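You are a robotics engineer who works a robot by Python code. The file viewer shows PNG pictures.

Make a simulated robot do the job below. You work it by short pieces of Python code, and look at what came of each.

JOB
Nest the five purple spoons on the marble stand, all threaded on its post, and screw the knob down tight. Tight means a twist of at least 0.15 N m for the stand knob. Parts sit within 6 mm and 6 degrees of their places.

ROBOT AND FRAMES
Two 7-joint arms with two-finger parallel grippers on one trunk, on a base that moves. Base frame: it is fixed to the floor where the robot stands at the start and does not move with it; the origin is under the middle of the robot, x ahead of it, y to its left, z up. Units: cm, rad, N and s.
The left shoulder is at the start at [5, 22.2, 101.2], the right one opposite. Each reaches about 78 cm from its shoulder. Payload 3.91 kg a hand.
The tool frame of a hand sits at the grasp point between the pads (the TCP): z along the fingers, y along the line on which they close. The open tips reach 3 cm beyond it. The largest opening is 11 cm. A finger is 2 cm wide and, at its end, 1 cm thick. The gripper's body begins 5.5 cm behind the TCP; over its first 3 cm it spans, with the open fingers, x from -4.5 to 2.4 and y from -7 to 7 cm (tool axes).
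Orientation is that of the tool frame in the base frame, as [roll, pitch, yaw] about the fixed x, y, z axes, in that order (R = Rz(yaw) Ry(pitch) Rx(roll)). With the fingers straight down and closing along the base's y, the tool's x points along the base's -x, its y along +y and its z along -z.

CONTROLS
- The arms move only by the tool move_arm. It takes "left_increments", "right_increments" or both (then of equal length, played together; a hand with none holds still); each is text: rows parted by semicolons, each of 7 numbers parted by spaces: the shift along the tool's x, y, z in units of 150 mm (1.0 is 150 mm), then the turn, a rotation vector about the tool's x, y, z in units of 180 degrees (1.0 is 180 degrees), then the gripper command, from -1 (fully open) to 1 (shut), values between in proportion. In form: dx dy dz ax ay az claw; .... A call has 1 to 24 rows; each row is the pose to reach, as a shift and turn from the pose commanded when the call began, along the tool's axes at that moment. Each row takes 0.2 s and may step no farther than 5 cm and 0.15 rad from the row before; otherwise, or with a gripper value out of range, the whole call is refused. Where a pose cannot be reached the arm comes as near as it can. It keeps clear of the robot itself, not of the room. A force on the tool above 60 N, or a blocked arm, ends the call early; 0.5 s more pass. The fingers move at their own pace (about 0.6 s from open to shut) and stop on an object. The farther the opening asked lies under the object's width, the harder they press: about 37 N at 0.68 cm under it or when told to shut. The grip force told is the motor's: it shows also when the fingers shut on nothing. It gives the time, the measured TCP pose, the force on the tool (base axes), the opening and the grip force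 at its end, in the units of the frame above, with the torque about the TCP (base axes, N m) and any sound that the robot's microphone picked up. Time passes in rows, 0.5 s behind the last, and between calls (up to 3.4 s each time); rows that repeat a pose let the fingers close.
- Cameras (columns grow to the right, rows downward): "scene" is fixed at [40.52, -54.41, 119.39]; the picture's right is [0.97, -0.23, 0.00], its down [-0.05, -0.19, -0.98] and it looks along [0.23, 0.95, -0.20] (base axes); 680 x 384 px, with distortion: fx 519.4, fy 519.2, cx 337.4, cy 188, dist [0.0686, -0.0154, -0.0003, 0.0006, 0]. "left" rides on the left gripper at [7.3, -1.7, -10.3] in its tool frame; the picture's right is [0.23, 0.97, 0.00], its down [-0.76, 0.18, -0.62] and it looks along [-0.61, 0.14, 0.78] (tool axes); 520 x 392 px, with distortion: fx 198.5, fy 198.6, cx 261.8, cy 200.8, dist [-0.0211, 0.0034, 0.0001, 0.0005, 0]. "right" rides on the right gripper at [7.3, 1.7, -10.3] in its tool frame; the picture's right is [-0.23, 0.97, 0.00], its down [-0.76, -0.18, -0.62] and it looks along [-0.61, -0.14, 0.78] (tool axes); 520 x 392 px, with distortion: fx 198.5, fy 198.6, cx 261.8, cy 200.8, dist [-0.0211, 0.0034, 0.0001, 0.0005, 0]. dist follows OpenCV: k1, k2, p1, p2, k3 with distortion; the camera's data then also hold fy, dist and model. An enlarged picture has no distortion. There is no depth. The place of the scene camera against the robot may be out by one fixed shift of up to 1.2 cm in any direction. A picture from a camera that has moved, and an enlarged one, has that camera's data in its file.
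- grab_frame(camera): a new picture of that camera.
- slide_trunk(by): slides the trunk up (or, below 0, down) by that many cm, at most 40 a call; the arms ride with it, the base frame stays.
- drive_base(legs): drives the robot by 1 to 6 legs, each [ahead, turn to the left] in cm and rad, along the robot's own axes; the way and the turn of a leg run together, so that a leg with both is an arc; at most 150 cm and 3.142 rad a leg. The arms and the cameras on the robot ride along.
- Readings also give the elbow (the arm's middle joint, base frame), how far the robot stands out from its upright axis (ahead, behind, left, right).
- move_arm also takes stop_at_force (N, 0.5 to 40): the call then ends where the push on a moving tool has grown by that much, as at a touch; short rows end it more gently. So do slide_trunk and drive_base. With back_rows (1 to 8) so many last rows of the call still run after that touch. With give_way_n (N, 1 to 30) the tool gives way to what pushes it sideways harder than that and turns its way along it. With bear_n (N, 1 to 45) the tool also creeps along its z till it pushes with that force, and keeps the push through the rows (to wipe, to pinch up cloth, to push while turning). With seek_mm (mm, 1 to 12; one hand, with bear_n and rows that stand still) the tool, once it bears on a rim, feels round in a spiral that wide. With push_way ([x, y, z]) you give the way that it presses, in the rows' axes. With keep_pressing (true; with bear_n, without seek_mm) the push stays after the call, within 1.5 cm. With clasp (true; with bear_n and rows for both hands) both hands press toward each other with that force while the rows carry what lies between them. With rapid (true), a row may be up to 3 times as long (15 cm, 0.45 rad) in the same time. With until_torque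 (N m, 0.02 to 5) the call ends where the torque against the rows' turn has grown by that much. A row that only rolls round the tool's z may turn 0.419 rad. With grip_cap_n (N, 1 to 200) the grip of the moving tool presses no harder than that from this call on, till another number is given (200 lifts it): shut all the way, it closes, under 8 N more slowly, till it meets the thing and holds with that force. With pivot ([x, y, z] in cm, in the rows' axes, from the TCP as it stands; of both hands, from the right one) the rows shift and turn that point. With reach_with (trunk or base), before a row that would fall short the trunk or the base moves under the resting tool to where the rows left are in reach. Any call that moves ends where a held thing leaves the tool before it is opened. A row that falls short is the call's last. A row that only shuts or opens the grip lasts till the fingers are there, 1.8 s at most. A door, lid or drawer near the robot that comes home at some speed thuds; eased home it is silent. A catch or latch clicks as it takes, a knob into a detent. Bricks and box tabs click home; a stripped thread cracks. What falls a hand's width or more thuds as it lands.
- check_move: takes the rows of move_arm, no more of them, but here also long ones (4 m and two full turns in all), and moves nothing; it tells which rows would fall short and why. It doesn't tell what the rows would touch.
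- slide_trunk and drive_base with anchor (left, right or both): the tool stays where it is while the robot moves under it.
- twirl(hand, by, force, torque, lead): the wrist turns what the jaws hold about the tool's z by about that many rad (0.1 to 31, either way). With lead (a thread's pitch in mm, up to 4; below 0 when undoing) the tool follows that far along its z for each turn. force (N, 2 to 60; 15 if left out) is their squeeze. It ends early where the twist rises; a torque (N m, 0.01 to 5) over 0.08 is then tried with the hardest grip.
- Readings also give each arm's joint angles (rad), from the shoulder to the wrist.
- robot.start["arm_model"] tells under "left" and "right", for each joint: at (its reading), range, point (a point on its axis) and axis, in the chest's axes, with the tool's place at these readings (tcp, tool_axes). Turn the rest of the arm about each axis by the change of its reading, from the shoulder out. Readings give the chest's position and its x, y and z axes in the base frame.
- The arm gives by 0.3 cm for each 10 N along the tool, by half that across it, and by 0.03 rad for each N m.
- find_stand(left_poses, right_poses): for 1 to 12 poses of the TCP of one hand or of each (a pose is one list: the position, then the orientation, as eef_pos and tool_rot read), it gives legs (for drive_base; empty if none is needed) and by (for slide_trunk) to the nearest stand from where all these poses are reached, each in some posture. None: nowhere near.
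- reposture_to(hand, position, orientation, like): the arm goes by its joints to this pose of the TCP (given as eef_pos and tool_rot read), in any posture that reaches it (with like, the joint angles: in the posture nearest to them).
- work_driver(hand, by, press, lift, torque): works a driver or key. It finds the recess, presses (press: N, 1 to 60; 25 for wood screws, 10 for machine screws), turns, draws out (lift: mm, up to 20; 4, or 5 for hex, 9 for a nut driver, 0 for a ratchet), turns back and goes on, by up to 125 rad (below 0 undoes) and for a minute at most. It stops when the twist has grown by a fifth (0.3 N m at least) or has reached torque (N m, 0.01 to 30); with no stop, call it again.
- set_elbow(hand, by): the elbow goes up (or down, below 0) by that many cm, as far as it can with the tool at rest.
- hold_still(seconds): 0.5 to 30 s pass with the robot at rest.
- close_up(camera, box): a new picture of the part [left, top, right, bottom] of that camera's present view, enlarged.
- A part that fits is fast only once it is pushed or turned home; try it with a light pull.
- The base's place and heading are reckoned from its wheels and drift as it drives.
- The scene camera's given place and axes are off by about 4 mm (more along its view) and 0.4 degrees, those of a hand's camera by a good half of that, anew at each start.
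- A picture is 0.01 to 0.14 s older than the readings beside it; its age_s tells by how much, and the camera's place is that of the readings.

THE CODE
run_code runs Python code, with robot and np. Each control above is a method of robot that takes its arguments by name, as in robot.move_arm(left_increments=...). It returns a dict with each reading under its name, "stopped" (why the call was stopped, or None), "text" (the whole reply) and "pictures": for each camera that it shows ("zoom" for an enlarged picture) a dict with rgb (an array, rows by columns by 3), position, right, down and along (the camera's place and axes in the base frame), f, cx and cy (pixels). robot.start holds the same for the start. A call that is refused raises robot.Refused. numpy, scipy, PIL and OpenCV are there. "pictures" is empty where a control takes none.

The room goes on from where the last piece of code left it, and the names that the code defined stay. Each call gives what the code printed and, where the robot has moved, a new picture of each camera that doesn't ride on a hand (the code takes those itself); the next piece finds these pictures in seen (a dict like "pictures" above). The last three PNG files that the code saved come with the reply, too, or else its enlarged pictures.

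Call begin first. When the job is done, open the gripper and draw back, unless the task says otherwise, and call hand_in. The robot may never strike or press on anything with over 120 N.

Request:
begin()

```text
The code runs in /workdir/runs/start0.
clock: 0.0
left_eef_pos: [37.66, 34.96, 119.45]
left_tool_rot: [-3.142, 0.0, 3.141]
left_wrist_force: [-0.7, -0.4, -0.4]
left_torque: [0.01, -0.01, 0.01]
left_grip_width: 10.99
left_grasp_force: 0.1
left_joint angles: [-0.239, 2.51, 0.599, 1.168, 2.407, -2.011, 0.208]
left_elbow: [12.28, 38.9, 124.9]
right_eef_pos: [34.12, 0.63, 118.85]
right_tool_rot: [3.14, 0.003, 3.139]
right_wrist_force: [0.4, 0.4, 0.4]
right_torque: [-0.03, 0.02, -0.02]
right_grip_width: 10.99
right_grasp_force: 0.0
right_joint angles: [2.454, 0.086, -1.545, 1.096, -0.773, 2.011, -1.929]
right_elbow: [23.96, -23.0, 124.38]
trunk travel left (down, up): [-25.4, 22.8]
robot x, y, heading: [-0.15, 0.04, 0.003]
stands out: [42.1, 29.3, 46.0, 29.3]
chest position: [-0.03, 0.02, 101.11]
chest axes: [[1.0, 0.0, 0.0], [0.0, 1.0, 0.0], [0.0, 0.0, 1.0]]
at 0 s; pictures: scene
```

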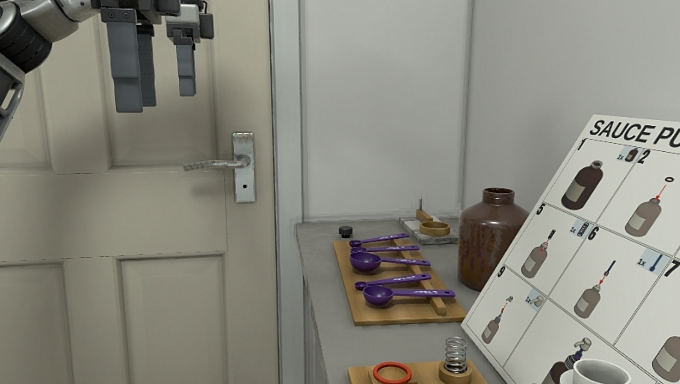

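```python
from PIL import Image
import json
print(robot.start.keys())
print(robot.start["arm_model"])
def save(p,name): Image.fromarray(p['rgb']).save(name)
r=robot.close_up(camera='scene',box=[320,180,490,340]); print(r['text']); save(r['pictures']['zoom'],'a.png')
for c in ['left','right']:
    r=robot.grab_frame(camera=c); save(r['pictures'][c],c+'.png'); print({k:v for k,v in r['pictures'][c].items() if k!='rgb'})
```

```text
dict_keys(['stopped', 'text', 'clock', 'left_eef_pos', 'left_tool_rot', 'left_wrist_force', 'left_torque', 'left_grip_width', 'left_grasp_force', 'left_joint angles', 'left_elbow', 'right_eef_pos', 'right_tool_rot', 'right_wrist_force', 'right_torque', 'right_grip_width', 'right_grasp_force', 'right_joint angles', 'right_elbow', 'trunk travel left (down, up)', 'robot x, y, heading', 'stands out', 'chest position', 'chest axes', 'pictures', 'arm_model'])
{'left': {'at': [-0.23894, 2.51066, 0.59847, 1.1671, 2.40663, -2.0101, 0.20769], 'range': [[-1.15192, 2.96706], [-0.40143, 2.56563], [-2.56563, 2.56563], [0.03491, 2.51327], [-2.86234, 2.86234], [-2.00713, 2.00713], [-3.00197, 3.00197]], 'point': [[5.0, 15.78, 0.0], [5.0, 22.22, 0.0], [6.71, 27.49, 7.0], [12.45, 38.87, 23.6], [20.27, 38.59, 28.87], [37.61, 34.94, 37.2], [37.61, 34.94, 31.7]], 'axis': [[0.0, -1.0, 0.0], [0.9716, 0.0, -0.2366], [-0.1911, -0.5899, -0.7845], [0.4321, 0.6671, -0.6069], [-0.8856, 0.1866, -0.4254], [-0.2062, -0.9785, 0.0], [-0.0001, 0.0, 1.0]], 'slides': [False, False, False, False, False, False, False], 'tcp': [37.62, 34.94, 18.2], 'tool_axes': [[-1.0, 0.0, -0.0001], [0.0, 1.0, 0.0], [0.0001, 0.0, -1.0]]}, 'right': {'at': [2.45463, 0.08622, -1.54409, 1.09694, -0.77301, 2.00992, -1.92894], 'range': [[-1.15192, 2.96706], [-0.40143, 2.56563], [-2.56563, 2.56563], [0.03491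, 2.51327], [-2.86234, 2.86234], [-2.00713, 2.00713], [-3.00197, 3.00197]], 'point': [[5.0, -15.78, 0.0], [5.0, -22.22, 0.0], [10.64, -22.99, 6.88], [23.87, -22.79, 23.09], [27.9, -16.05, 28.31], [34.14, 0.53, 36.65], [34.14, 0.54, 31.15]], 'axis': [[0.0, -1.0, 0.0], [0.7732, 0.0, -0.6341], [0.6318, -0.0861, 0.7704], [-0.7744, -0.0265, 0.6321], [0.3185, 0.8469, 0.4258], [-0.9361, 0.3518, 0.0005], [-0.0002, 0.0008, -1.0]], 'slides': [False, False, False, False, False, False, False], 'tcp': [34.13, 0.55, 17.65], 'tool_axes': [[-1.0, 0.0015, 0.0002], [0.0015, 1.0, 0.0008], [-0.0002, 0.0008, -1.0]]}}
2.42 times; it has an f, cx and cy of its own
{'position': array([ 30.36,  33.27, 129.68]), 'right': array([-2.271e-01,  9.739e-01, -1.000e-04]), 'down': array([0.7615, 0.1776, 0.6234]), 'along': array([ 0.6071,  0.1416, -0.7819]), 'f': 198.5, 'cx': 261.8, 'cy': 200.8, 'fy': 198.6, 'dist': array([-0.0211,  0.0034,  0.0001,  0.0005,  0.    ]), 'model': 'radial', 'age_s': 0.025}
{'position': array([ 26.8 ,   2.33, 129.07]), 'right': array([2.292e-01, 9.734e-01, 4.000e-04]), 'down': array([ 0.7609, -0.1794,  0.6236]), 'along': array([ 0.607 , -0.1427, -0.7818]), 'f': 198.5, 'cx': 261.8, 'cy': 200.8, 'fy': 198.6, 'dist': array([-0.0211,  0.0034,  0.0001,  0.0005,  0.    ]), 'model': 'radial', 'age_s': 0.052}
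at 0 s; pictures: a.png, left.png, right.png
```

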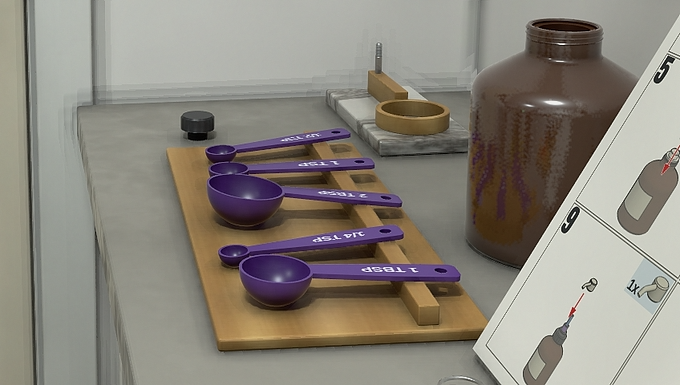

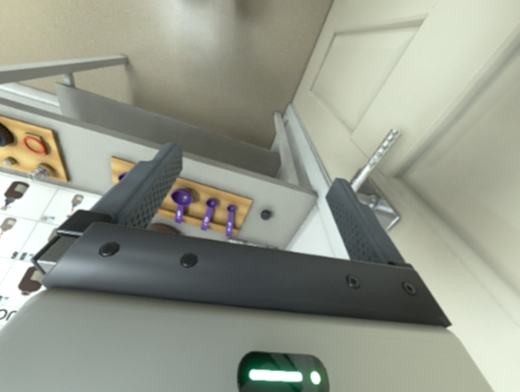

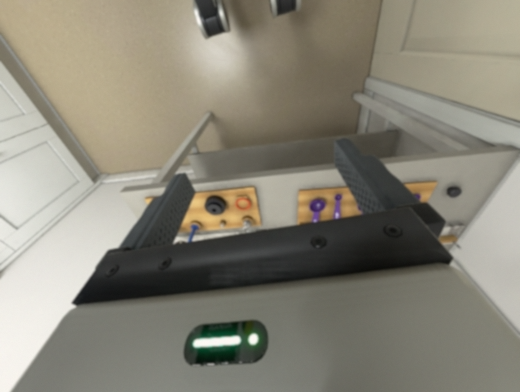

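```python
import cv2
from scipy.spatial.transform import Rotation as Rot
from PIL import ImageDraw
def ray(p,u,v):
    f=p['f']; fy=p.get('fy',f)
    if p.get('dist') is not None and np.any(p['dist']):
        K=np.array([[f,0,p['cx']],[0,fy,p['cy']],[0,0,1.]])
        x,y=cv2.undistortPoints(np.array([[[u,v]]],float),K,np.array(p['dist'],float))[0,0]
    else: x,y=(u-p['cx'])/f,(v-p['cy'])/fy
    d=x*np.array(p['right'])+y*np.array(p['down'])+np.array(p['along'])
    return np.array(p['position'],float),d/np.linalg.norm(d)
def onz(p,u,v,z):
    o,d=ray(p,u,v); return o+d*(z-o[2])/d[2]
def proj(p,X):
    X=np.atleast_2d(np.array(X,float))-np.array(p['position'])
    M=np.array([p['right'],p['down'],p['along']]).T
    c=np.linalg.solve(M,X.T).T
    f=p['f']; fy=p.get('fy',f)
    K=np.array([[f,0,p['cx']],[0,fy,p['cy']],[0,0,1.]])
    d=np.array(p['dist'],float) if p.get('dist') is not None else np.zeros(5)
    return cv2.projectPoints(c.reshape(-1,1,3),np.zeros(3),np.zeros(3),K,d)[0].reshape(-1,2)
def tri(obs):
    A=np.zeros((3,3));b=np.zeros(3)
    rs=[ray(*o) for o in obs]
    for o,d in rs:
        P=np.eye(3)-np.outer(d,d);A+=P;b+=P@o
    X=np.linalg.solve(A,b)
    return X,[round(float(np.linalg.norm(np.cross(X-o,d))),2) for o,d in rs]
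def zoom(cam,box,name):
    r=robot.close_up(camera=cam,box=box); p=r['pictures']['zoom']; save(p,name); return p
np.set_printoptions(precision=3,suppress=True)
z1=zoom('scene',[385,185,470,255],'a.png')
z2=zoom('scene',[335,215,465,325],'b.png')
z3=zoom('left',[100,140,300,290],'c.png')
print({k:v for k,v in z1.items() if k!='rgb'},z1['rgb'].shape)
print({k:v for k,v in z3.items() if k!='rgb'},z3['rgb'].shape)
```

```text
{'position': array([ 40.52, -54.41, 119.39]), 'right': array([ 0.972, -0.235,  0.   ]), 'down': array([-0.047, -0.193, -0.98 ]), 'along': array([ 0.23 ,  0.953, -0.199]), 'f': 2857.7, 'cx': -153.8, 'cy': 16.6, 'age_s': 0.023} (385, 680, 3)
{'position': array([ 30.36,  33.27, 129.68]), 'right': array([-0.227,  0.974, -0.   ]), 'down': array([0.761, 0.178, 0.623]), 'along': array([ 0.607,  0.142, -0.782]), 'f': 508.4, 'cx': 421.6, 'cy': 158.7, 'age_s': 0.025} (392, 520, 3)
at 0 s; pictures: a.png, b.png, c.png
```

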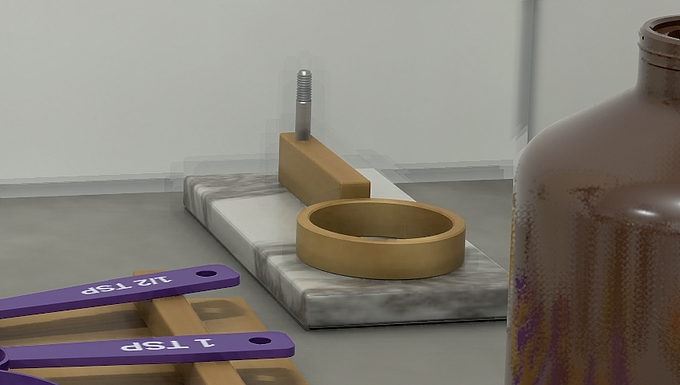

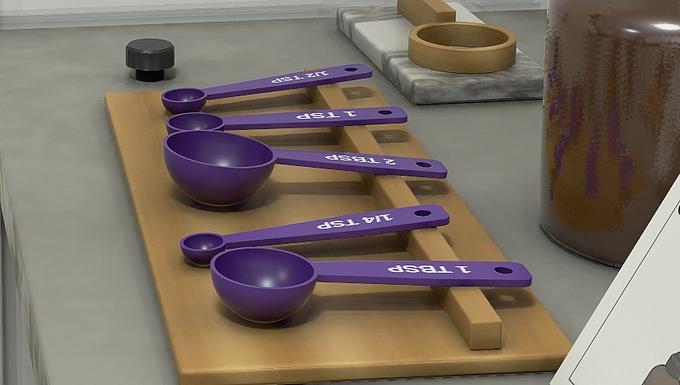

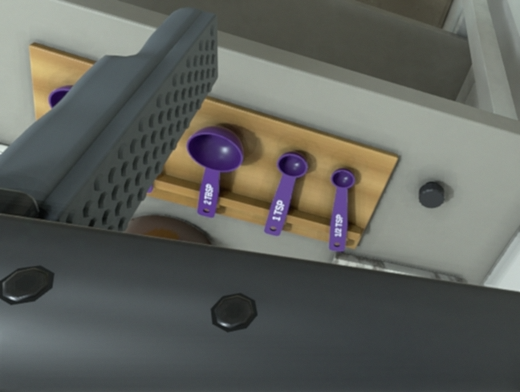

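```python
for n,a,b in [('knob',(150,45),(432,195)),('corner',(105,93),(399,157)),('half',(184,95),(343,178)),('2tb',(219,151),(215,150)),('halfhole',(351,69),(337,245))]:
    print(n,tri([(z2,*a),(z3,*b)]))
```

```text
knob (array([65.399, 42.505, 90.79 ]), [0.3, 0.3])
corner (array([61.916, 38.274, 89.619]), [0.12, 0.12])
half (array([64.931, 33.156, 90.825]), [0.13, 0.13])
2tb (array([63.183, 21.013, 92.004]), [0.15, 0.15])
halfhole (array([74.387, 33.818, 91.382]), [0.11, 0.11])
at 0 s; pictures: none, as the robot has not moved
```

```python
S0=robot.start['pictures']['scene']
L0=robot.grab_frame(camera='left')['pictures']['left']
R0=robot.grab_frame(camera='right')['pictures']['right']
print('handle tip',tri([(S0,185,168),(L0,395,131)]))
print('table corner',tri([(S0,296,224),(L0,318,196),(R0,516,150)]))
for n,uv in [('tbl corner',(296,224)),('tbl back-left',(462,216)),('tbl front',(330,380)),('jar base l',(460,280)),('jar base f',(485,291)),('poster',(462,325))]:
    print(n,onz(S0,*uv,88.5))
for n,uv in [('stand fl',(306,328)),('stand fr',(510,320)),('stand bl',(184,207))]:
    print(n,onz(z1,*uv,88.5))
print('ring',onz(z1,381,220,91.5))
print(robot.find_stand(left_poses=[[81,47,93,3.1416,0,-1.57],[81,47,93,3.1416,0,1.57],[69,8,93,3.1416,0,3.1416],[69,33,93,3.1416,0,3.1416]]))
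```

```text
handle tip (array([ 35.197,  53.225, 102.537]), [0.1, 0.1])
table corner (array([57.404, 54.096, 88.682]), [0.48, 0.42, 0.76])
tbl corner [57.827 56.534 88.5  ]
tbl back-left [96.999 54.455 88.5  ]
tbl front [51.544 -5.422 88.5  ]
jar base l [77.934 17.398 88.5  ]
jar base f [79.545 12.499 88.5  ]
poster [70.987  3.007 88.5  ]
stand fl [79.074 35.935 88.5  ]
stand fr [86.514 35.099 88.5  ]
stand bl [80.509 52.26  88.5  ]
ring [82.963 38.529 91.5  ]
{'stopped': None, 'text': 'legs: [[0.0, 0.464], [33.54, 0.0], [0.0, -0.464]]\nby: 10.0', 'legs': [[0.0, 0.464], [33.54, 0.0], [0.0, -0.464]], 'by': 10.0, 'pictures': {}}
at 0 s; pictures: scene
```

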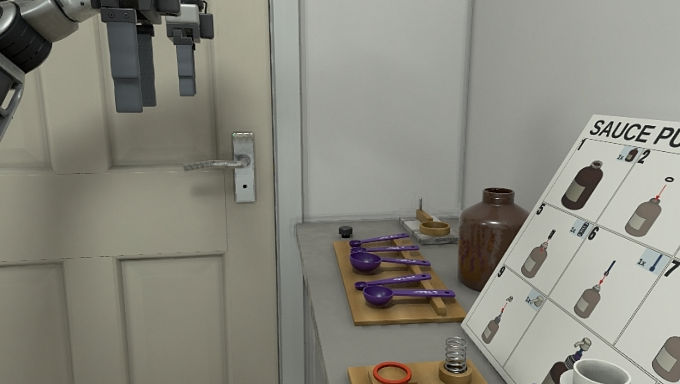

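```python
za=zoom('right',[100,60,330,230],'a.png')
zb=zoom('right',[300,40,520,220],'b.png')
zc=zoom('left',[0,0,340,250],'c.png')
```

```text
at 0 s; pictures: a.png, b.png, c.png
```

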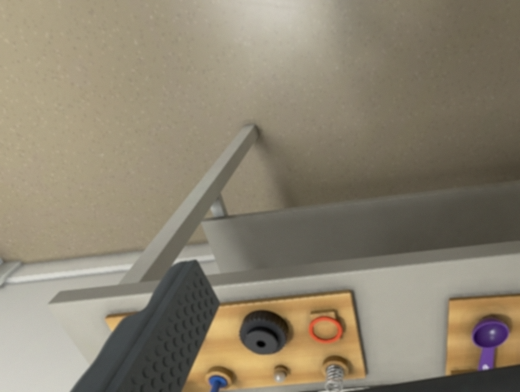

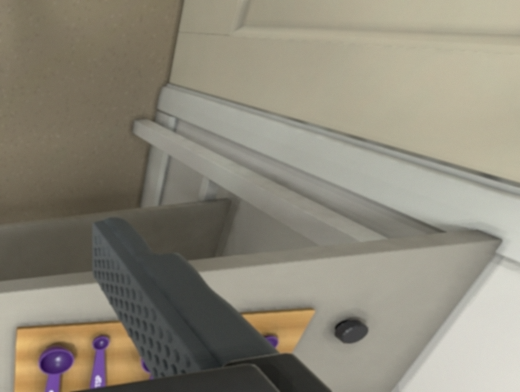

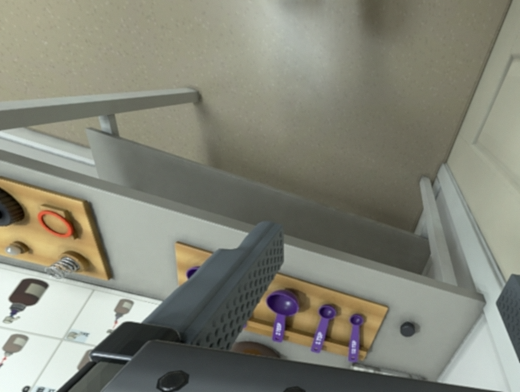

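```python
print('rfoot',tri([(za,252,128),(zc,195,95)]),onz(za,252,128,0))
print('lfoot',tri([(zb,137,126),(zc,426,181)]),onz(zb,137,126,0))
print('shelf r',tri([(za,201,222),(zc,86,129)]))
print('shelf l',tri([(zb,232,198),(zc,430,238)]))
print('corner',tri([(zb,501,238),(zc,485,297)]), onz(za,50,303,88.5))
print('door floor',onz(zb,168,82,0),onz(zb,183,0,0),onz(zc,446,163,0),onz(zc,510,0,0))
print('wheels',onz(R0,215,38,0),onz(R0,287,15,0))
print(robot.find_stand(left_poses=[[84,45,95,3.1416,0,-1.67],[84,49,95,3.1416,0,1.47],[69,8,93,3.1416,0,3.04]]))
```

```text
rfoot (array([ 52.082, -35.422,   3.546]), [0.23, 0.23]) [ 52.558 -36.449   0.   ]
lfoot (array([63.454, 51.685, -3.983]), [0.16, 0.16]) [62.512 50.201  0.   ]
shelf r (array([ 58.284, -40.081,  45.512]), [0.12, 0.12])
shelf l (array([65.256, 49.816, 49.723]), [0.2, 0.2])
corner (array([57.167, 54.471, 88.151]), [0.26, 0.26]) [ 47.257 -39.536  88.5  ]
door floor [53.652 57.479  0.   ] [37.197 59.244  0.   ] [53.803 57.117  0.   ] [ 5.534 61.634  0.   ]
wheels [ 18.785 -20.167   0.   ] [18.589 16.71   0.   ]
{'stopped': None, 'text': 'legs: [[0.0, 0.464], [33.54, 0.0], [0.0, -0.726]]\nby: 0.0', 'legs': [[0.0, 0.464], [33.54, 0.0], [0.0, -0.726]], 'by': 0.0, 'pictures': {}}
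at 0 s; pictures: scene
```

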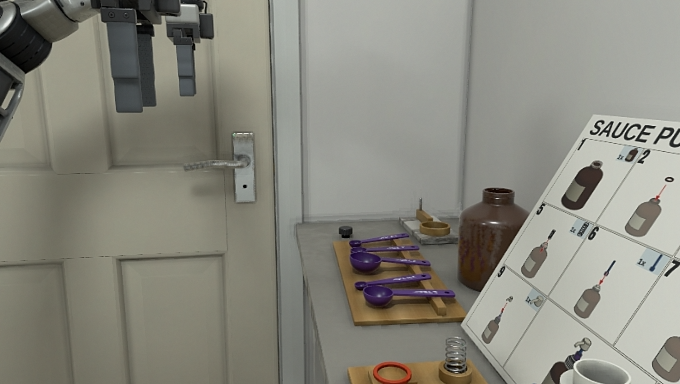

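```python
ST=dict(robot.start)
def upd(r):
    for k,v in r.items():
        if k not in('pictures','text'): ST[k]=v
    return r
def pose(h):
    return np.array(ST[h+'_eef_pos'],float),Rot.from_euler('xyz',ST[h+'_tool_rot']).as_matrix()
def Rdown(yaw=0.,pitch=0.,roll=0.):
    # yaw 0: tool x = -base x ; pitch about tool y, roll about tool x
    return Rot.from_euler('z',yaw).as_matrix()@np.diag([-1.,1,-1])@Rot.from_euler('y',pitch).as_matrix()@Rot.from_euler('x',roll).as_matrix()
GW={'left':11.,'right':11.}
def gc(w): return float(np.clip(1-2*w/11.,-1,1))
def mkrows(h,way,w=None,step=3.5,astep=0.12,hold=0,nmin=1):
    p0,R0=pose(h); rows=[]; pa,Ra=p0,R0
    if w is None: w=GW[h]
    for pb,Rb in way:
        pb=pa if pb is None else np.array(pb,float); Rb=Ra if Rb is None else Rb
        rv=Rot.from_matrix(Ra.T@Rb).as_rotvec()
        n=max(nmin,int(np.ceil(max(np.linalg.norm(pb-pa)/step,np.linalg.norm(rv)/astep))))
        for i in range(1,n+1):
            t=i/n; p=pa+(pb-pa)*t; R=Ra@Rot.from_rotvec(rv*t).as_matrix()
            rows.append(list(R0.T@(p-p0)/15)+list(Rot.from_matrix(R0.T@R).as_rotvec()/np.pi)+[gc(w)])
        pa,Ra=pb,Rb
    rows+= [rows[-1]]*hold
    return rows
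def txt(rows): return '; '.join(' '.join('%.5f'%x for x in r) for r in rows)
def brief(h,r=None):
    print(h,'pos',ST[h+'_eef_pos'],'rot',ST[h+'_tool_rot'],'F',ST[h+'_wrist_force'],'T',ST[h+'_torque'],'w',ST[h+'_grip_width'],'gf',ST[h+'_grasp_force'],'elb',ST[h+'_elbow'],'stopped:',None if r is None else r['stopped'])
def go(h,p=None,R=None,w=None,way=None,step=3.5,astep=0.12,hold=0,quiet=False,nmin=1,**kw):
    if w is not None: GW[h]=w
    rows=mkrows(h,way or [(p,R)],step=step,astep=astep,hold=hold,nmin=nmin)
    assert len(rows)<=24,len(rows)
    r=upd(robot.move_arm(**{h+'_increments':txt(rows)},**kw))
    if not quiet: brief(h,r)
    extra=[l for l in r['text'].split('\n') if not any(l.startswith(k) for k in('clock','left_','right_','trunk travel','robot x','stands out','chest'))]
    if extra and any(e.strip() for e in extra): print('  >>',extra)
    return r
def chk(h,p=None,R=None,way=None):
    rows=mkrows(h,way or [(p,R)],step=6,astep=0.25)
    print(robot.check_move(**{h+'_increments':txt(rows)})['text'])
def grab(c,name=None):
    p=robot.grab_frame(camera=c)['pictures'][c]
    if name: save(p,name)
    return p
chk('left',[35,27,119.5],Rdown())
chk('right',[30,-15,119],Rdown())
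r=go('right',[30,-15,119],Rdown()); print(r['text'])
r=go('left',[35,25,119.5],Rdown())
```

```text
every row is in reach
every row is in reach
right pos [30.06, -14.93, 118.89] rot [3.139, 0.004, 3.139] F [0.4, 0.0, 0.2] T [-0.04, -0.03, 0.01] w 10.99 gf 0.0 elb [17.1, -36.83, 124.2] stopped: None
  >> ["right joints allow a turn about the tool's z of: [5.236, -0.873]"]
clock: 1.5
left_eef_pos: [37.67, 34.97, 119.45]
left_tool_rot: [-3.142, 0.0, 3.141]
left_wrist_force: [-0.6, -0.2, -0.3]
left_torque: [-0.06, 0.0, -0.01]
left_grip_width: 10.99
left_grasp_force: 0.1
left_joint angles: [-0.239, 2.51, 0.599, 1.168, 2.407, -2.011, 0.208]
left_elbow: [12.32, 38.88, 124.79]
right_eef_pos: [30.06, -14.93, 118.89]
right_tool_rot: [3.139, 0.004, 3.139]
right_wrist_force: [0.4, 0.0, 0.2]
right_torque: [-0.04, -0.03, 0.01]
right_grip_width: 10.99
right_grasp_force: 0.0
right_joint angles: [2.679, 0.581, -1.768, 1.531, -0.63, 2.007, -2.065]
right_elbow: [17.1, -36.83, 124.2]
right joints allow a turn about the tool's z of: [5.236, -0.873]
trunk travel left (down, up): [-25.4, 22.8]
robot x, y, heading: [-0.15, 0.04, 0.003]
stands out: [42.1, 29.3, 46.0, 43.7]
chest position: [-0.03, 0.04, 101.14]
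chest axes: [[1.0, 0.0, 0.0], [0.0, 1.0, -0.0003], [0.0, 0.0003, 1.0]]
left pos [34.7, 24.86, 119.5] rot [3.137, 0.002, -3.139] F [0.3, -0.4, -1.1] T [-0.01, -0.03, 0.0] w 10.99 gf 0.0 elb [12.4, 37.94, 125.61] stopped: None
  >> ["left joints allow a turn about the tool's z of: [3.491, -2.443]"]
at 3 s; pictures: scene
```

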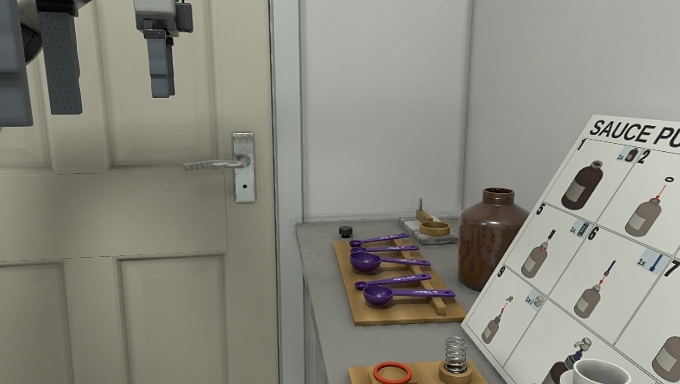

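```python
r=upd(robot.drive_base(legs=[[0,0.17],[20,0],[0,-0.17]])); print(r['text'])
grab('left','left.png');grab('right','right.png')
```

```text
clock: 5.7
left_eef_pos: [54.22, 28.36, 119.59]
left_tool_rot: [-3.141, 0.001, -3.139]
left_wrist_force: [0.1, -0.6, 0.5]
left_torque: [0.04, 0.03, -0.01]
left_grip_width: 10.99
left_grasp_force: 0.1
left_joint angles: [-0.241, 2.541, 0.836, 1.382, 2.508, -1.974, 0.569]
left_elbow: [31.65, 41.16, 125.69]
right_eef_pos: [49.71, -11.49, 118.81]
right_tool_rot: [3.141, 0.002, -3.137]
right_wrist_force: [0.4, 0.0, 1.0]
right_torque: [-0.02, 0.05, -0.01]
right_grip_width: 10.99
right_grasp_force: 0.2
right_joint angles: [2.676, 0.581, -1.766, 1.534, -0.632, 2.005, -2.063]
right_elbow: [36.48, -33.68, 124.38]
trunk travel left (down, up): [-25.5, 22.8]
robot x, y, heading: [19.57, 3.18, 0.004]
stands out: [39.5, 29.3, 45.3, 43.7]
chest position: [19.52, 3.19, 101.32]
chest axes: [[1.0, 0.0043, 0.0001], [-0.0043, 1.0, -0.0001], [-0.0001, 0.0001, 1.0]]
at 6 s; pictures: scene, left.png, right.png
```

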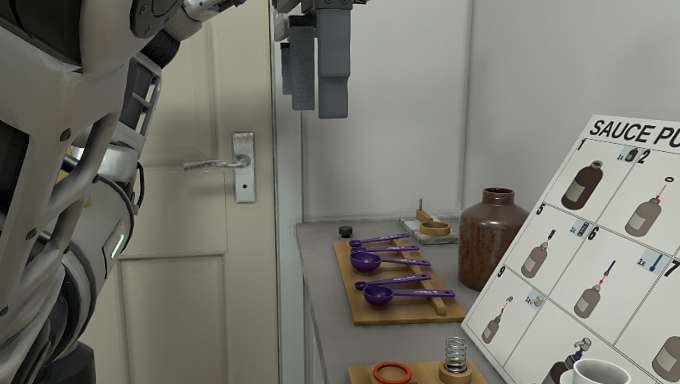

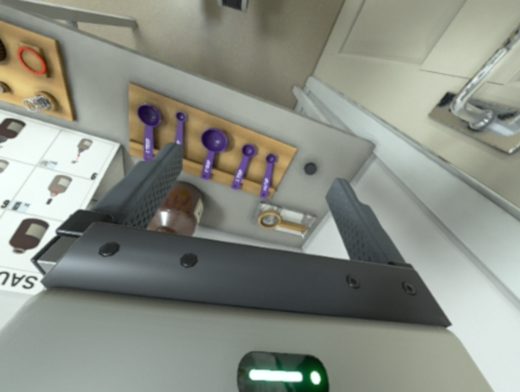

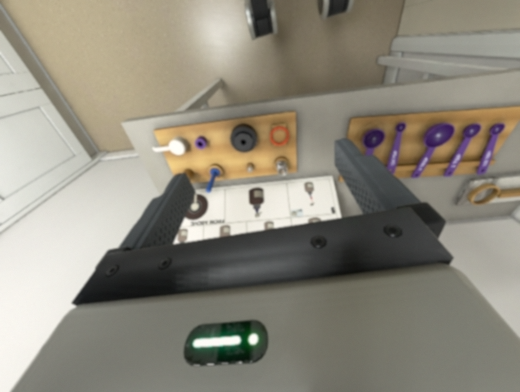

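```python
z4=zoom('left',[230,170,330,260],'a.png')
r=go('right',[47,-14,119],Rdown(-1.5))
R1=grab('right','right.png')
```

```text
right pos [47.0, -14.29, 119.16] rot [-3.141, -0.002, 1.639] F [0.3, 0.1, 0.4] T [-0.02, 0.01, -0.01] w 10.99 gf 0.1 elb [31.94, -35.04, 124.9] stopped: None
  >> ["right joints allow a turn about the tool's z of: [3.665, -2.269]"]
at 9 s; pictures: scene, a.png, right.png
```

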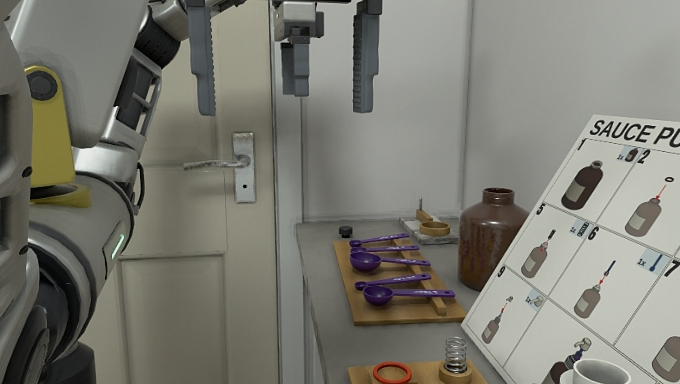

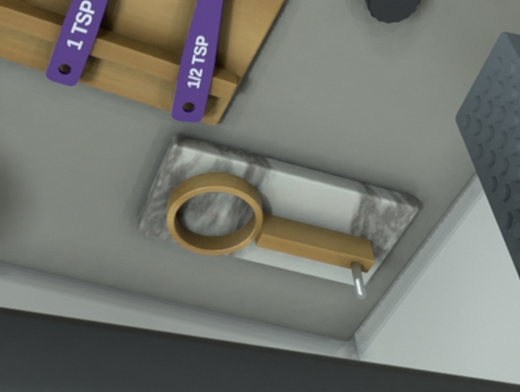

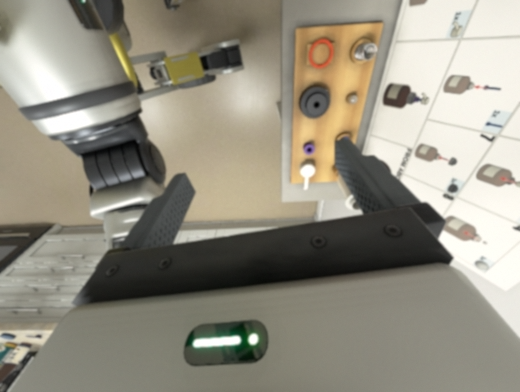

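```python
print('post top',tri([(z1,304,71),(z4,361,295)]))
print('post base',tri([(z1,303,138),(z4,355,263)]))
print('ring',tri([(z1,381,220),(z4,215,219)]))
print('corner fl',tri([(z1,306,328),(z4,178,135)]))
print('wall',onz(z4,475,178,88.4),onz(z4,355,336,88.4),onz(z4,0,262,88.4))
r=upd(robot.drive_base(legs=[[13,0]],stop_at_force=10)); print(r['text'])
L1=grab('left','left.png')
```

```text
post top (array([83.004, 46.353, 95.284]), [0.1, 0.1])
post base (array([83.093, 46.457, 92.586]), [0.1, 0.1])
ring (array([82.228, 37.189, 91.81 ]), [0.15, 0.15])
corner fl (array([78.232, 33.966, 89.172]), [0.0, 0.0])
wall [77.848 53.334 88.4  ] [94.525 51.486 88.4  ] [92.633 24.687 88.4  ]
clock: 11.9
left_eef_pos: [67.45, 28.44, 119.44]
left_tool_rot: [-3.141, 0.001, -3.139]
left_wrist_force: [0.4, 0.6, -0.2]
left_torque: [0.01, 0.02, -0.01]
left_grip_width: 10.99
left_grasp_force: 0.0
left_joint angles: [-0.241, 2.543, 0.836, 1.381, 2.508, -1.976, 0.569]
left_elbow: [44.95, 41.14, 125.57]
right_eef_pos: [60.05, -14.08, 119.11]
right_tool_rot: [3.141, 0.0, 1.639]
right_wrist_force: [0.9, 1.0, -0.2]
right_torque: [0.0, 0.01, 0.0]
right_grip_width: 10.99
right_grasp_force: 0.1
right_joint angles: [2.869, 0.644, -1.957, 1.614, -0.534, 1.981, -0.644]
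right_elbow: [45.05, -35.17, 125.23]
trunk travel left (down, up): [-25.5, 22.8]
robot x, y, heading: [32.55, 3.69, 0.003]
stands out: [39.5, 29.3, 45.2, 45.7]
chest position: [32.75, 3.36, 101.15]
chest axes: [[1.0, 0.0027, 0.0001], [-0.0027, 1.0, 0.0], [-0.0001, 0.0, 1.0]]
at 12 s; pictures: scene, left.png
```

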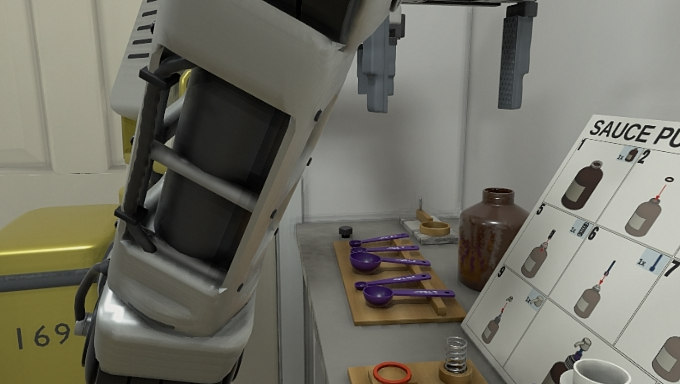

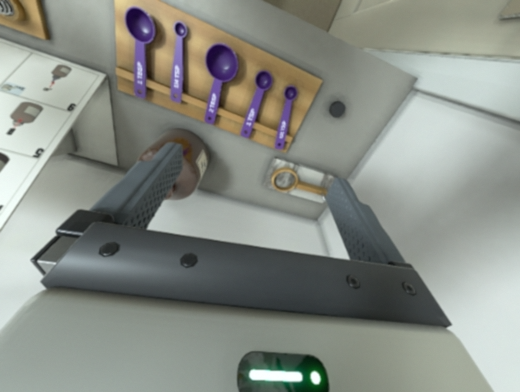

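```python
zA=zoom('left',[100,0,360,160],'a.png')
chk('left',[67,22,104],Rdown(-0.1))
r=go('left',[67,22,104],Rdown(-0.1)); print(ST['left_joint angles'])
L2=grab('left','left.png')
zs=zoom('scene',[290,90,490,300],'b.png')
```

```text
every row is in reach
left pos [67.13, 21.86, 103.82] rot [3.14, -0.002, 3.045] F [0.0, 0.8, 0.0] T [0.01, -0.01, -0.01] w 10.99 gf 0.1 elb [49.55, 44.3, 121.73] stopped: None
  >> ["left joints allow a turn about the tool's z of: [4.014, -2.269]"]
[-0.483, 2.403, 0.997, 1.927, 2.347, -1.578, 0.859]
at 13 s; pictures: scene, a.png, left.png, b.png
```

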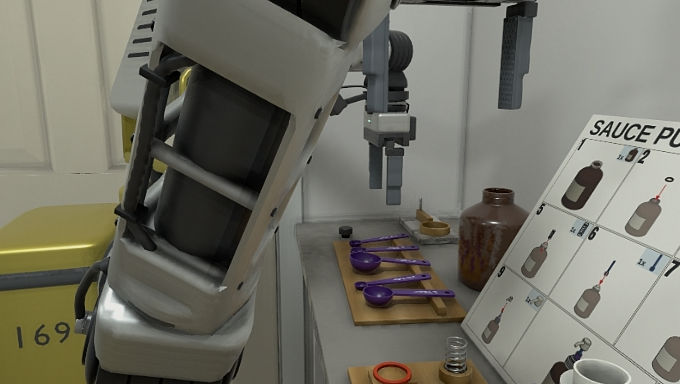

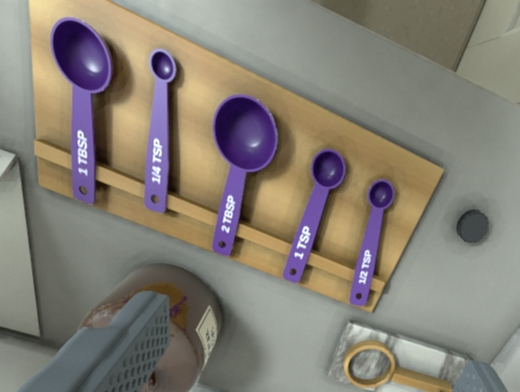

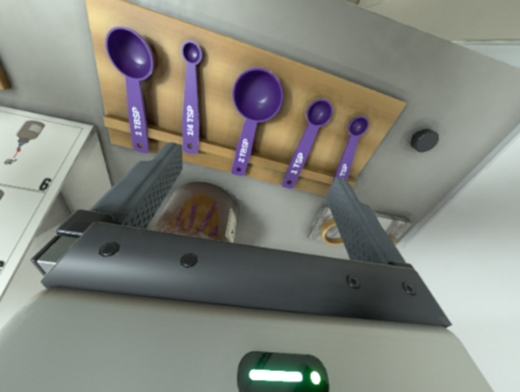

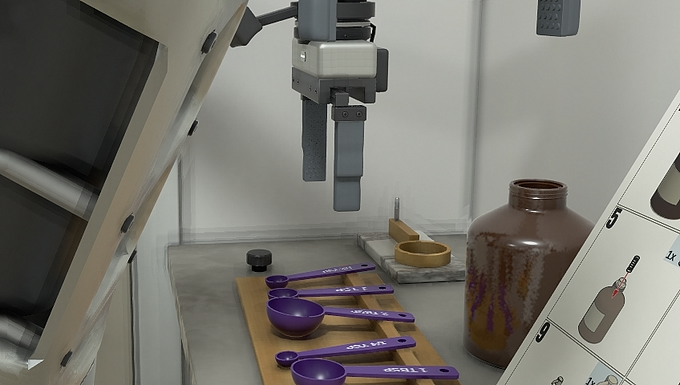

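```python
P={}
P['a_big']=zoom('left',[180,60,340,180],'a.png')
P['a_l']=zoom('left',[75,20,255,160],'tmp.png')
P['a_r']=zoom('left',[265,90,395,195],'tmp.png')
r=go('left',w=1.4,hold=3)
P['fing']=zoom('left',[200,130,320,220],'b.png')
zs=zoom('scene',[345,140,445,215],'c.png'); P['sfing']=zs
def toolpts(h,pts):
    p,R=pose(h); return p+np.array(pts,float)@R.T
w=ST['left_grip_width']/2
tips=[[1,w,3],[-1,w,3],[1,-w,3],[-1,-w,3],[0,0,3],[0,0,0]]
print(proj(P['fing'],toolpts('left',tips))); print(proj(zs,toolpts('left',tips)))
```

```text
left pos [67.06, 21.84, 104.07] rot [3.138, -0.001, 3.041] F [-0.3, 0.7, -0.4] T [-0.02, -0.03, 0.02] w 1.37 gf 0.0 elb [49.12, 44.72, 121.45] stopped: None
  >> ["left joints allow a turn about the tool's z of: [4.014, -2.269]"]
[[324.899 129.86 ]
 [295.554 227.188]
 [245.347 112.726]
 [221.881 212.617]
 [271.632 172.651]
 [272.197 274.546]]
[[264.069 306.17 ]
 [326.818 304.309]
 [273.714 316.115]
 [337.45  314.19 ]
 [300.523 310.154]
 [302.556 214.927]]
at 15 s; pictures: scene, tmp.png, b.png, c.png
```

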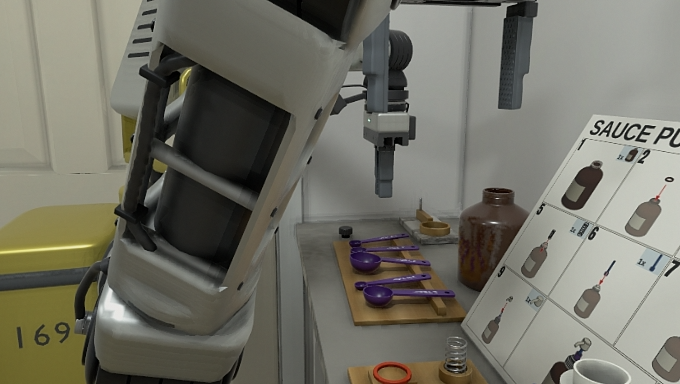

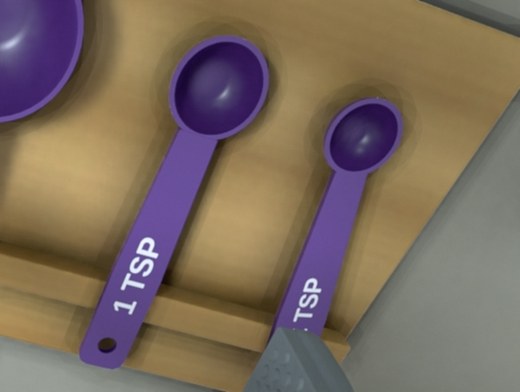

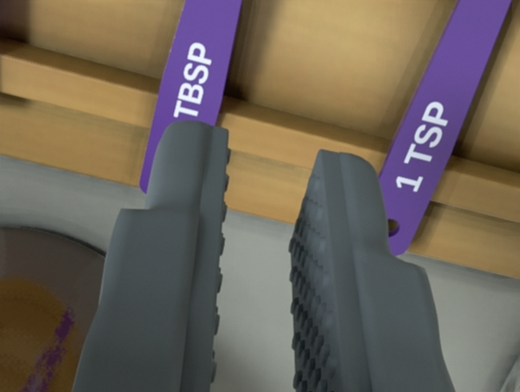

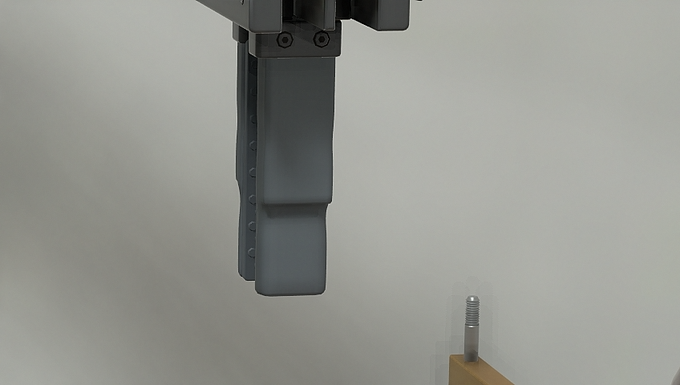

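```python
def zoom_at(cam,X,mag,name='tmp.png',full=None):
    full=full or grab(cam)
    H,W=full['rgb'].shape[:2]
    u,v=proj(full,X)[0]; bw,bh=W/mag,H/mag
    l=float(np.clip(u-bw/2,0,W-bw)); t=float(np.clip(v-bh/2,0,H-bh))
    p=robot.close_up(camera=cam,box=[int(round(l)),int(round(t)),int(round(l+bw)),int(round(t+bh))])['pictures']['zoom']
    if cam!='scene': p['tool']=pose(cam)
    if name: save(p,name)
    return p
views=[]
plan=[([68,22,103],-0.1,0,0),([66,18,104],0.6,0,0),([67,22,104],1.3,0,0),([68,27,105],0.5,0,0.25),([68,27,104],-0.7,0,0),([67,24,104],-1.4,0,0),([66,20,104],-0.5,-0.25,-0.2),([66,22,104],-0.1,0.25,0)]
for i,(p,y,pi,ro) in enumerate(plan):
    R=Rdown(y,pi,ro); chk('left',p,R)
    r=go('left',p,R,w=9,hold=3)
    if r['stopped']: break
    views.append(zoom_at('left',[68.5,22,91],2.5,None))
    if ST['left_elbow'][1]>47.5: print('elbow out'); break
def sheet(ps,name,cols=3):
    H,W=ps[0]['rgb'].shape[:2]; rows=(len(ps)+cols-1)//cols
    im=np.zeros((rows*H,cols*W,3),np.uint8)
    for i,p in enumerate(ps): im[i//cols*H:(i//cols+1)*H,i%cols*W:(i%cols+1)*W]=p['rgb']
    Image.fromarray(im).save(name)
sheet(views,'a.png')
```

```text
every row is in reach
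left pos [68.06, 21.95, 102.88] rot [-3.14, -0.003, 3.041] F [0.6, 0.3, -0.1] T [0.0, -0.04, -0.01] w 9.02 gf 0.2 elb [49.79, 44.2, 121.51] stopped: None
  >> ["left joints allow a turn about the tool's z of: [4.014, -2.269]"]
every row is in reach
left pos [65.92, 18.29, 104.03] rot [3.14, 0.002, -2.541] F [0.2, 0.1, 0.3] T [0.0, 0.04, 0.01] w 9.02 gf 0.1 elb [50.83, 42.78, 121.64] stopped: None
  >> ["left joints allow a turn about the tool's z of: [4.887, -1.396]"]
every row is in reach
left pos [66.97, 21.84, 104.15] rot [-3.139, -0.003, -1.842] F [0.2, 0.6, 1.4] T [-0.03, 0.02, 0.0] w 9.02 gf 0.1 elb [49.32, 44.59, 120.91] stopped: None
  >> ["left joints allow a turn about the tool's z of: [5.411, -0.873]"]
every row is in reach
left pos [67.92, 27.0, 104.85] rot [-2.889, 0.0, -2.642] F [0.1, -0.2, -0.3] T [0.0, 0.02, 0.03] w 9.02 gf 0.1 elb [46.39, 51.28, 114.26] stopped: None
  >> ["left joints allow a turn about the tool's z of: [4.538, -2.094]"]
elbow out
at 22 s; pictures: scene, a.png
```

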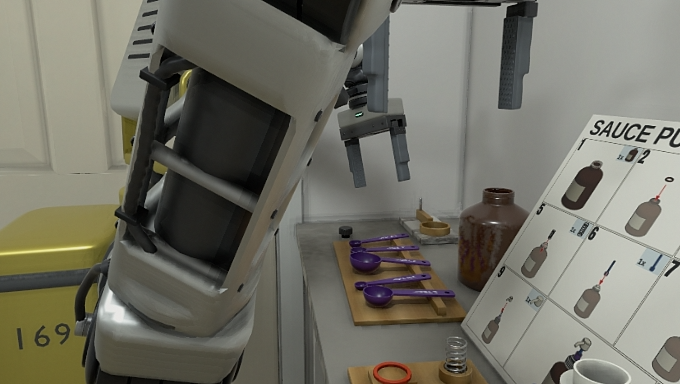

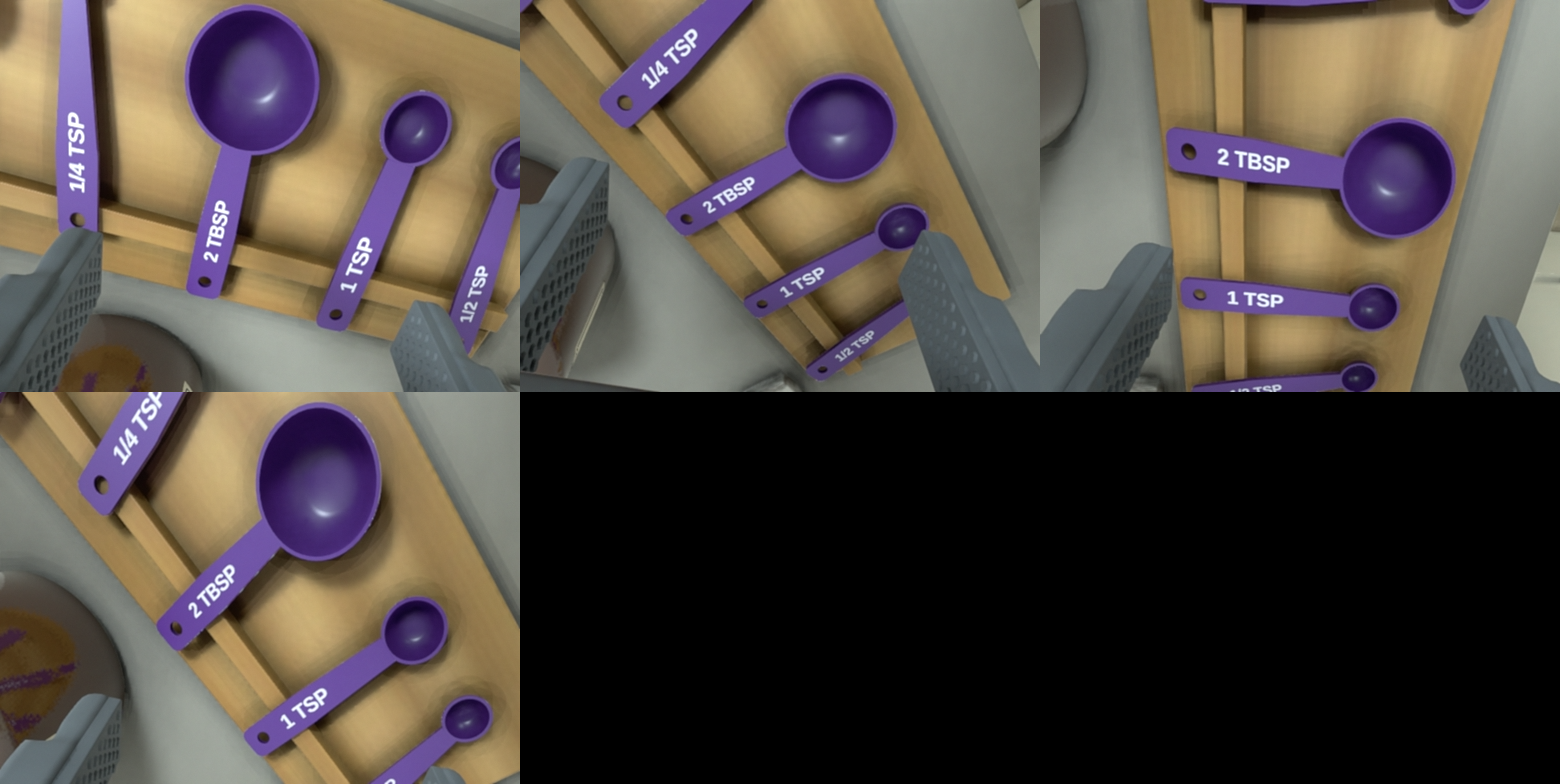

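```python
print(ST['stands out'],ST['left_joint angles'],ST['robot x, y, heading'])
r=go('left',[68,20,108],Rdown(0.3)); print(ST['stands out'])
r=upd(robot.set_elbow(hand='left',by=8)); brief('left',r); print(ST['stands out'],ST['left_joint angles'])
r=upd(robot.slide_trunk(by=8)); brief('left',r); brief('right')
```

```text
[39.3, 29.3, 54.5, 45.7] [-0.543, 2.068, 1.127, 1.958, 2.234, -1.597, 1.368] [32.56, 3.69, 0.003]
left pos [67.88, 19.99, 107.99] rot [3.139, -0.005, -2.845] F [-0.1, 0.4, -0.5] T [-0.01, 0.03, -0.01] w 9.02 gf 0.0 elb [51.83, 43.19, 121.17] stopped: None
  >> ["left joints allow a turn about the tool's z of: [4.538, -1.745]"]
[40.1, 29.3, 46.5, 45.7]
left pos [68.11, 20.19, 108.09] rot [-3.14, -0.004, -2.843] F [-0.7, -0.1, 0.9] T [-0.03, 0.01, -0.01] w 9.02 gf 0.1 elb [48.34, 41.04, 124.43] stopped: None
[40.2, 29.3, 44.9, 45.7] [-0.389, 2.546, 0.929, 1.765, 2.482, -1.609, 1.157]
left pos [68.0, 19.93, 115.94] rot [-3.14, -0.004, -2.843] F [-0.4, 0.1, 0.7] T [0.0, 0.02, 0.0] w 9.02 gf 0.0 elb [48.13, 40.91, 132.59] stopped: None
right pos [60.24, -14.2, 127.13] rot [3.141, -0.002, 1.639] F [0.6, 0.5, 0.3] T [-0.01, -0.02, 0.01] w 10.99 gf 0.0 elb [45.06, -35.5, 132.97] stopped: None
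at 25 s; pictures: scene
```

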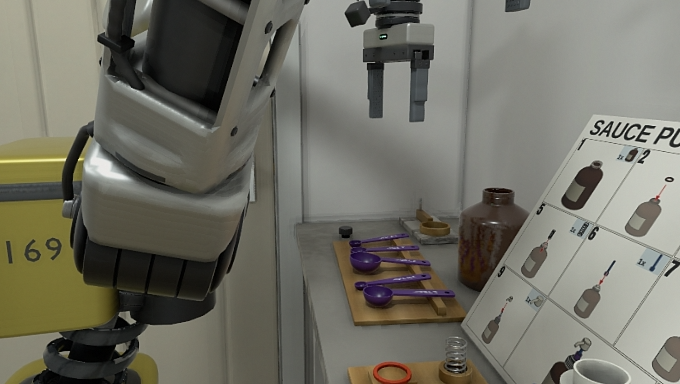

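```python
r=upd(robot.drive_base(legs=[[-20,0],[0,-0.33],[20.5,0]],stop_at_force=10)); print(r['text'])
L1=grab('left','left.png')
```

```text
clock: 36.8
left_eef_pos: [71.19, 1.01, 116.0]
left_tool_rot: [-3.14, -0.003, 3.11]
left_wrist_force: [0.3, 0.1, 0.0]
left_torque: [0.01, 0.01, -0.02]
left_grip_width: 9.02
left_grasp_force: 0.1
left_joint angles: [-0.379, 2.553, 0.913, 1.766, 2.492, -1.599, 1.15]
left_elbow: [58.92, 26.96, 132.57]
right_eef_pos: [52.57, -28.73, 127.16]
right_tool_rot: [3.14, -0.002, 1.307]
right_wrist_force: [0.4, 0.0, -0.6]
right_torque: [-0.01, 0.05, 0.0]
right_grip_width: 10.99
right_grasp_force: 0.0
right_joint angles: [2.871, 0.644, -1.958, 1.614, -0.534, 1.981, -0.644]
right_elbow: [31.68, -43.76, 133.05]
trunk travel left (down, up): [-33.5, 14.8]
robot x, y, heading: [32.03, -3.31, -0.325]
stands out: [40.3, 29.3, 44.7, 45.7]
chest position: [32.37, -3.32, 109.29]
chest axes: [[0.9471, -0.3209, -0.0004], [0.3209, 0.9471, 0.0], [0.0004, -0.0001, 1.0]]
at 37 s; pictures: scene, left.png
```

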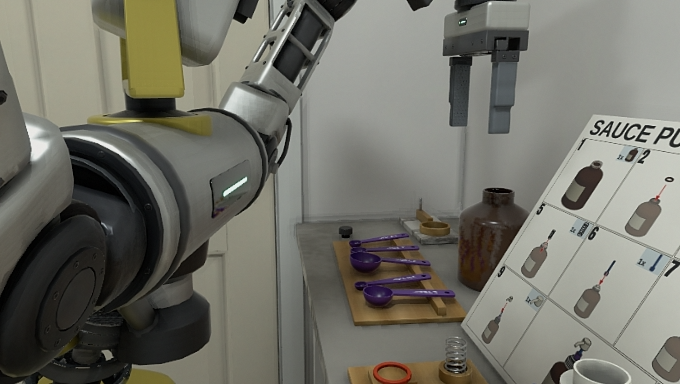

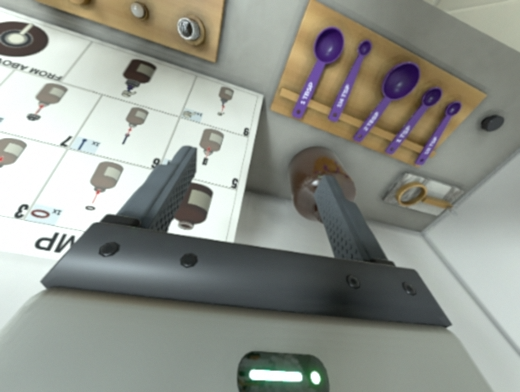

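```python
def go(h,p=None,R=None,w=None,way=None,step=3.5,astep=0.12,hold=0,quiet=False,nmin=1,**kw):
    if w is not None: GW[h]=w
    rows=mkrows(h,way or [(p,R)],step=step,astep=astep,hold=hold,nmin=nmin)
    assert len(rows)<=24,len(rows)
    r=upd(robot.move_arm(**{h+'_increments':txt(rows)},**kw))
    if not quiet or r['stopped']: brief(h,r)
    extra=[l for l in r['text'].split('\n') if l.strip() and not any(l.startswith(k) for k in('clock','left_','right_','trunk travel','robot x','stands out','chest','left joints allow','right joints allow'))]
    if extra: print('  >>',extra)
    return r
def reach(h,p=None,R=None,way=None):
    rows=mkrows(h,way or [(p,R)],step=6,astep=0.25)
    t=robot.check_move(**{h+'_increments':txt(rows)})['text']
    if t.strip()!='every row is in reach': print(t); return False
    return True
go('left',[66,15,113],Rdown(-0.1))
views=[]
plan=[([68,22,103],-0.1,0,0),([66,18,104],0.6,0,0),([68,24,104],1.4,0,0),([68,27,105],0.5,0,0.2),([68,27,104],-0.7,0,0),([67,24,104],-1.5,0,0),([66,20,104],-0.5,-0.2,-0.2),([66,14,104],-0.1,0.2,0),([68,32,103],-0.1,0,0)]
for i,(p,y,pi,ro) in enumerate(plan):
    R=Rdown(y,pi,ro)
    if not reach('left',p,R): continue
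    r=go('left',p,R,w=10.5,hold=3)
    if r['stopped']: break
    views.append(zoom_at('left',[68.5,p[1]*0.5+11,91],2.2,None))
    if ST['left_elbow'][1]>48.5: print('elbow out'); break
sheet(views,'a.png')
```

```text
left pos [65.6, 14.91, 113.0] rot [3.14, 0.005, 3.041] F [-0.8, 0.0, 0.3] T [0.0, -0.01, 0.01] w 9.02 gf 0.1 elb [55.4, 40.43, 122.84] stopped: None
left pos [68.3, 22.25, 103.05] rot [-3.14, -0.006, 3.041] F [-0.4, 0.0, -0.2] T [0.01, 0.02, -0.03] w 10.55 gf 0.1 elb [54.28, 44.04, 108.82] stopped: None
left pos [65.8, 17.92, 104.07] rot [3.136, 0.0, -2.543] F [-0.8, -0.4, 0.2] T [0.03, -0.04, 0.01] w 10.55 gf 0.0 elb [56.22, 43.16, 113.0] stopped: None
left pos [67.97, 23.89, 103.82] rot [3.142, -0.008, -1.744] F [0.3, 0.2, 0.1] T [0.03, 0.03, 0.03] w 10.55 gf 0.0 elb [46.42, 43.16, 121.33] stopped: None
left pos [68.07, 27.07, 104.96] rot [-2.943, 0.002, -2.636] F [0.5, -0.3, 0.5] T [0.02, 0.0, -0.01] w 10.55 gf 0.1 elb [41.76, 44.38, 117.32] stopped: None
left pos [67.96, 26.93, 103.96] rot [-3.14, 0.001, 2.437] F [0.4, -0.7, -0.1] T [-0.03, 0.01, 0.0] w 10.55 gf 0.0 elb [46.71, 45.2, 116.04] stopped: None
left pos [67.06, 23.98, 104.15] rot [3.135, -0.008, 1.646] F [-0.6, 0.1, 0.1] T [0.0, 0.01, 0.02] w 10.55 gf 0.0 elb [48.0, 44.83, 116.74] stopped: None
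left hand would fall short: row 5 (row 5: joint 4 at its end (1 is at the shoulder); short by 0.3 cm and 0.052 rad; the last pose is in reach with the trunk moved by -5.0 cm; with reach_with the robot looks for a place from which the rows are in reach)
left pos [65.96, 14.0, 103.97] rot [-3.137, -0.201, 3.038] F [-0.1, -0.1, -0.4] T [0.01, 0.04, -0.01] w 10.55 gf 0.0 elb [53.49, 36.33, 128.97] stopped: None
left pos [68.02, 32.17, 102.99] rot [-3.14, 0.0, 3.039] F [-0.2, 0.4, 0.8] T [0.0, 0.0, -0.01] w 10.55 gf 0.1 elb [40.82, 43.02, 121.97] stopped: None
at 58 s; pictures: scene, a.png
```

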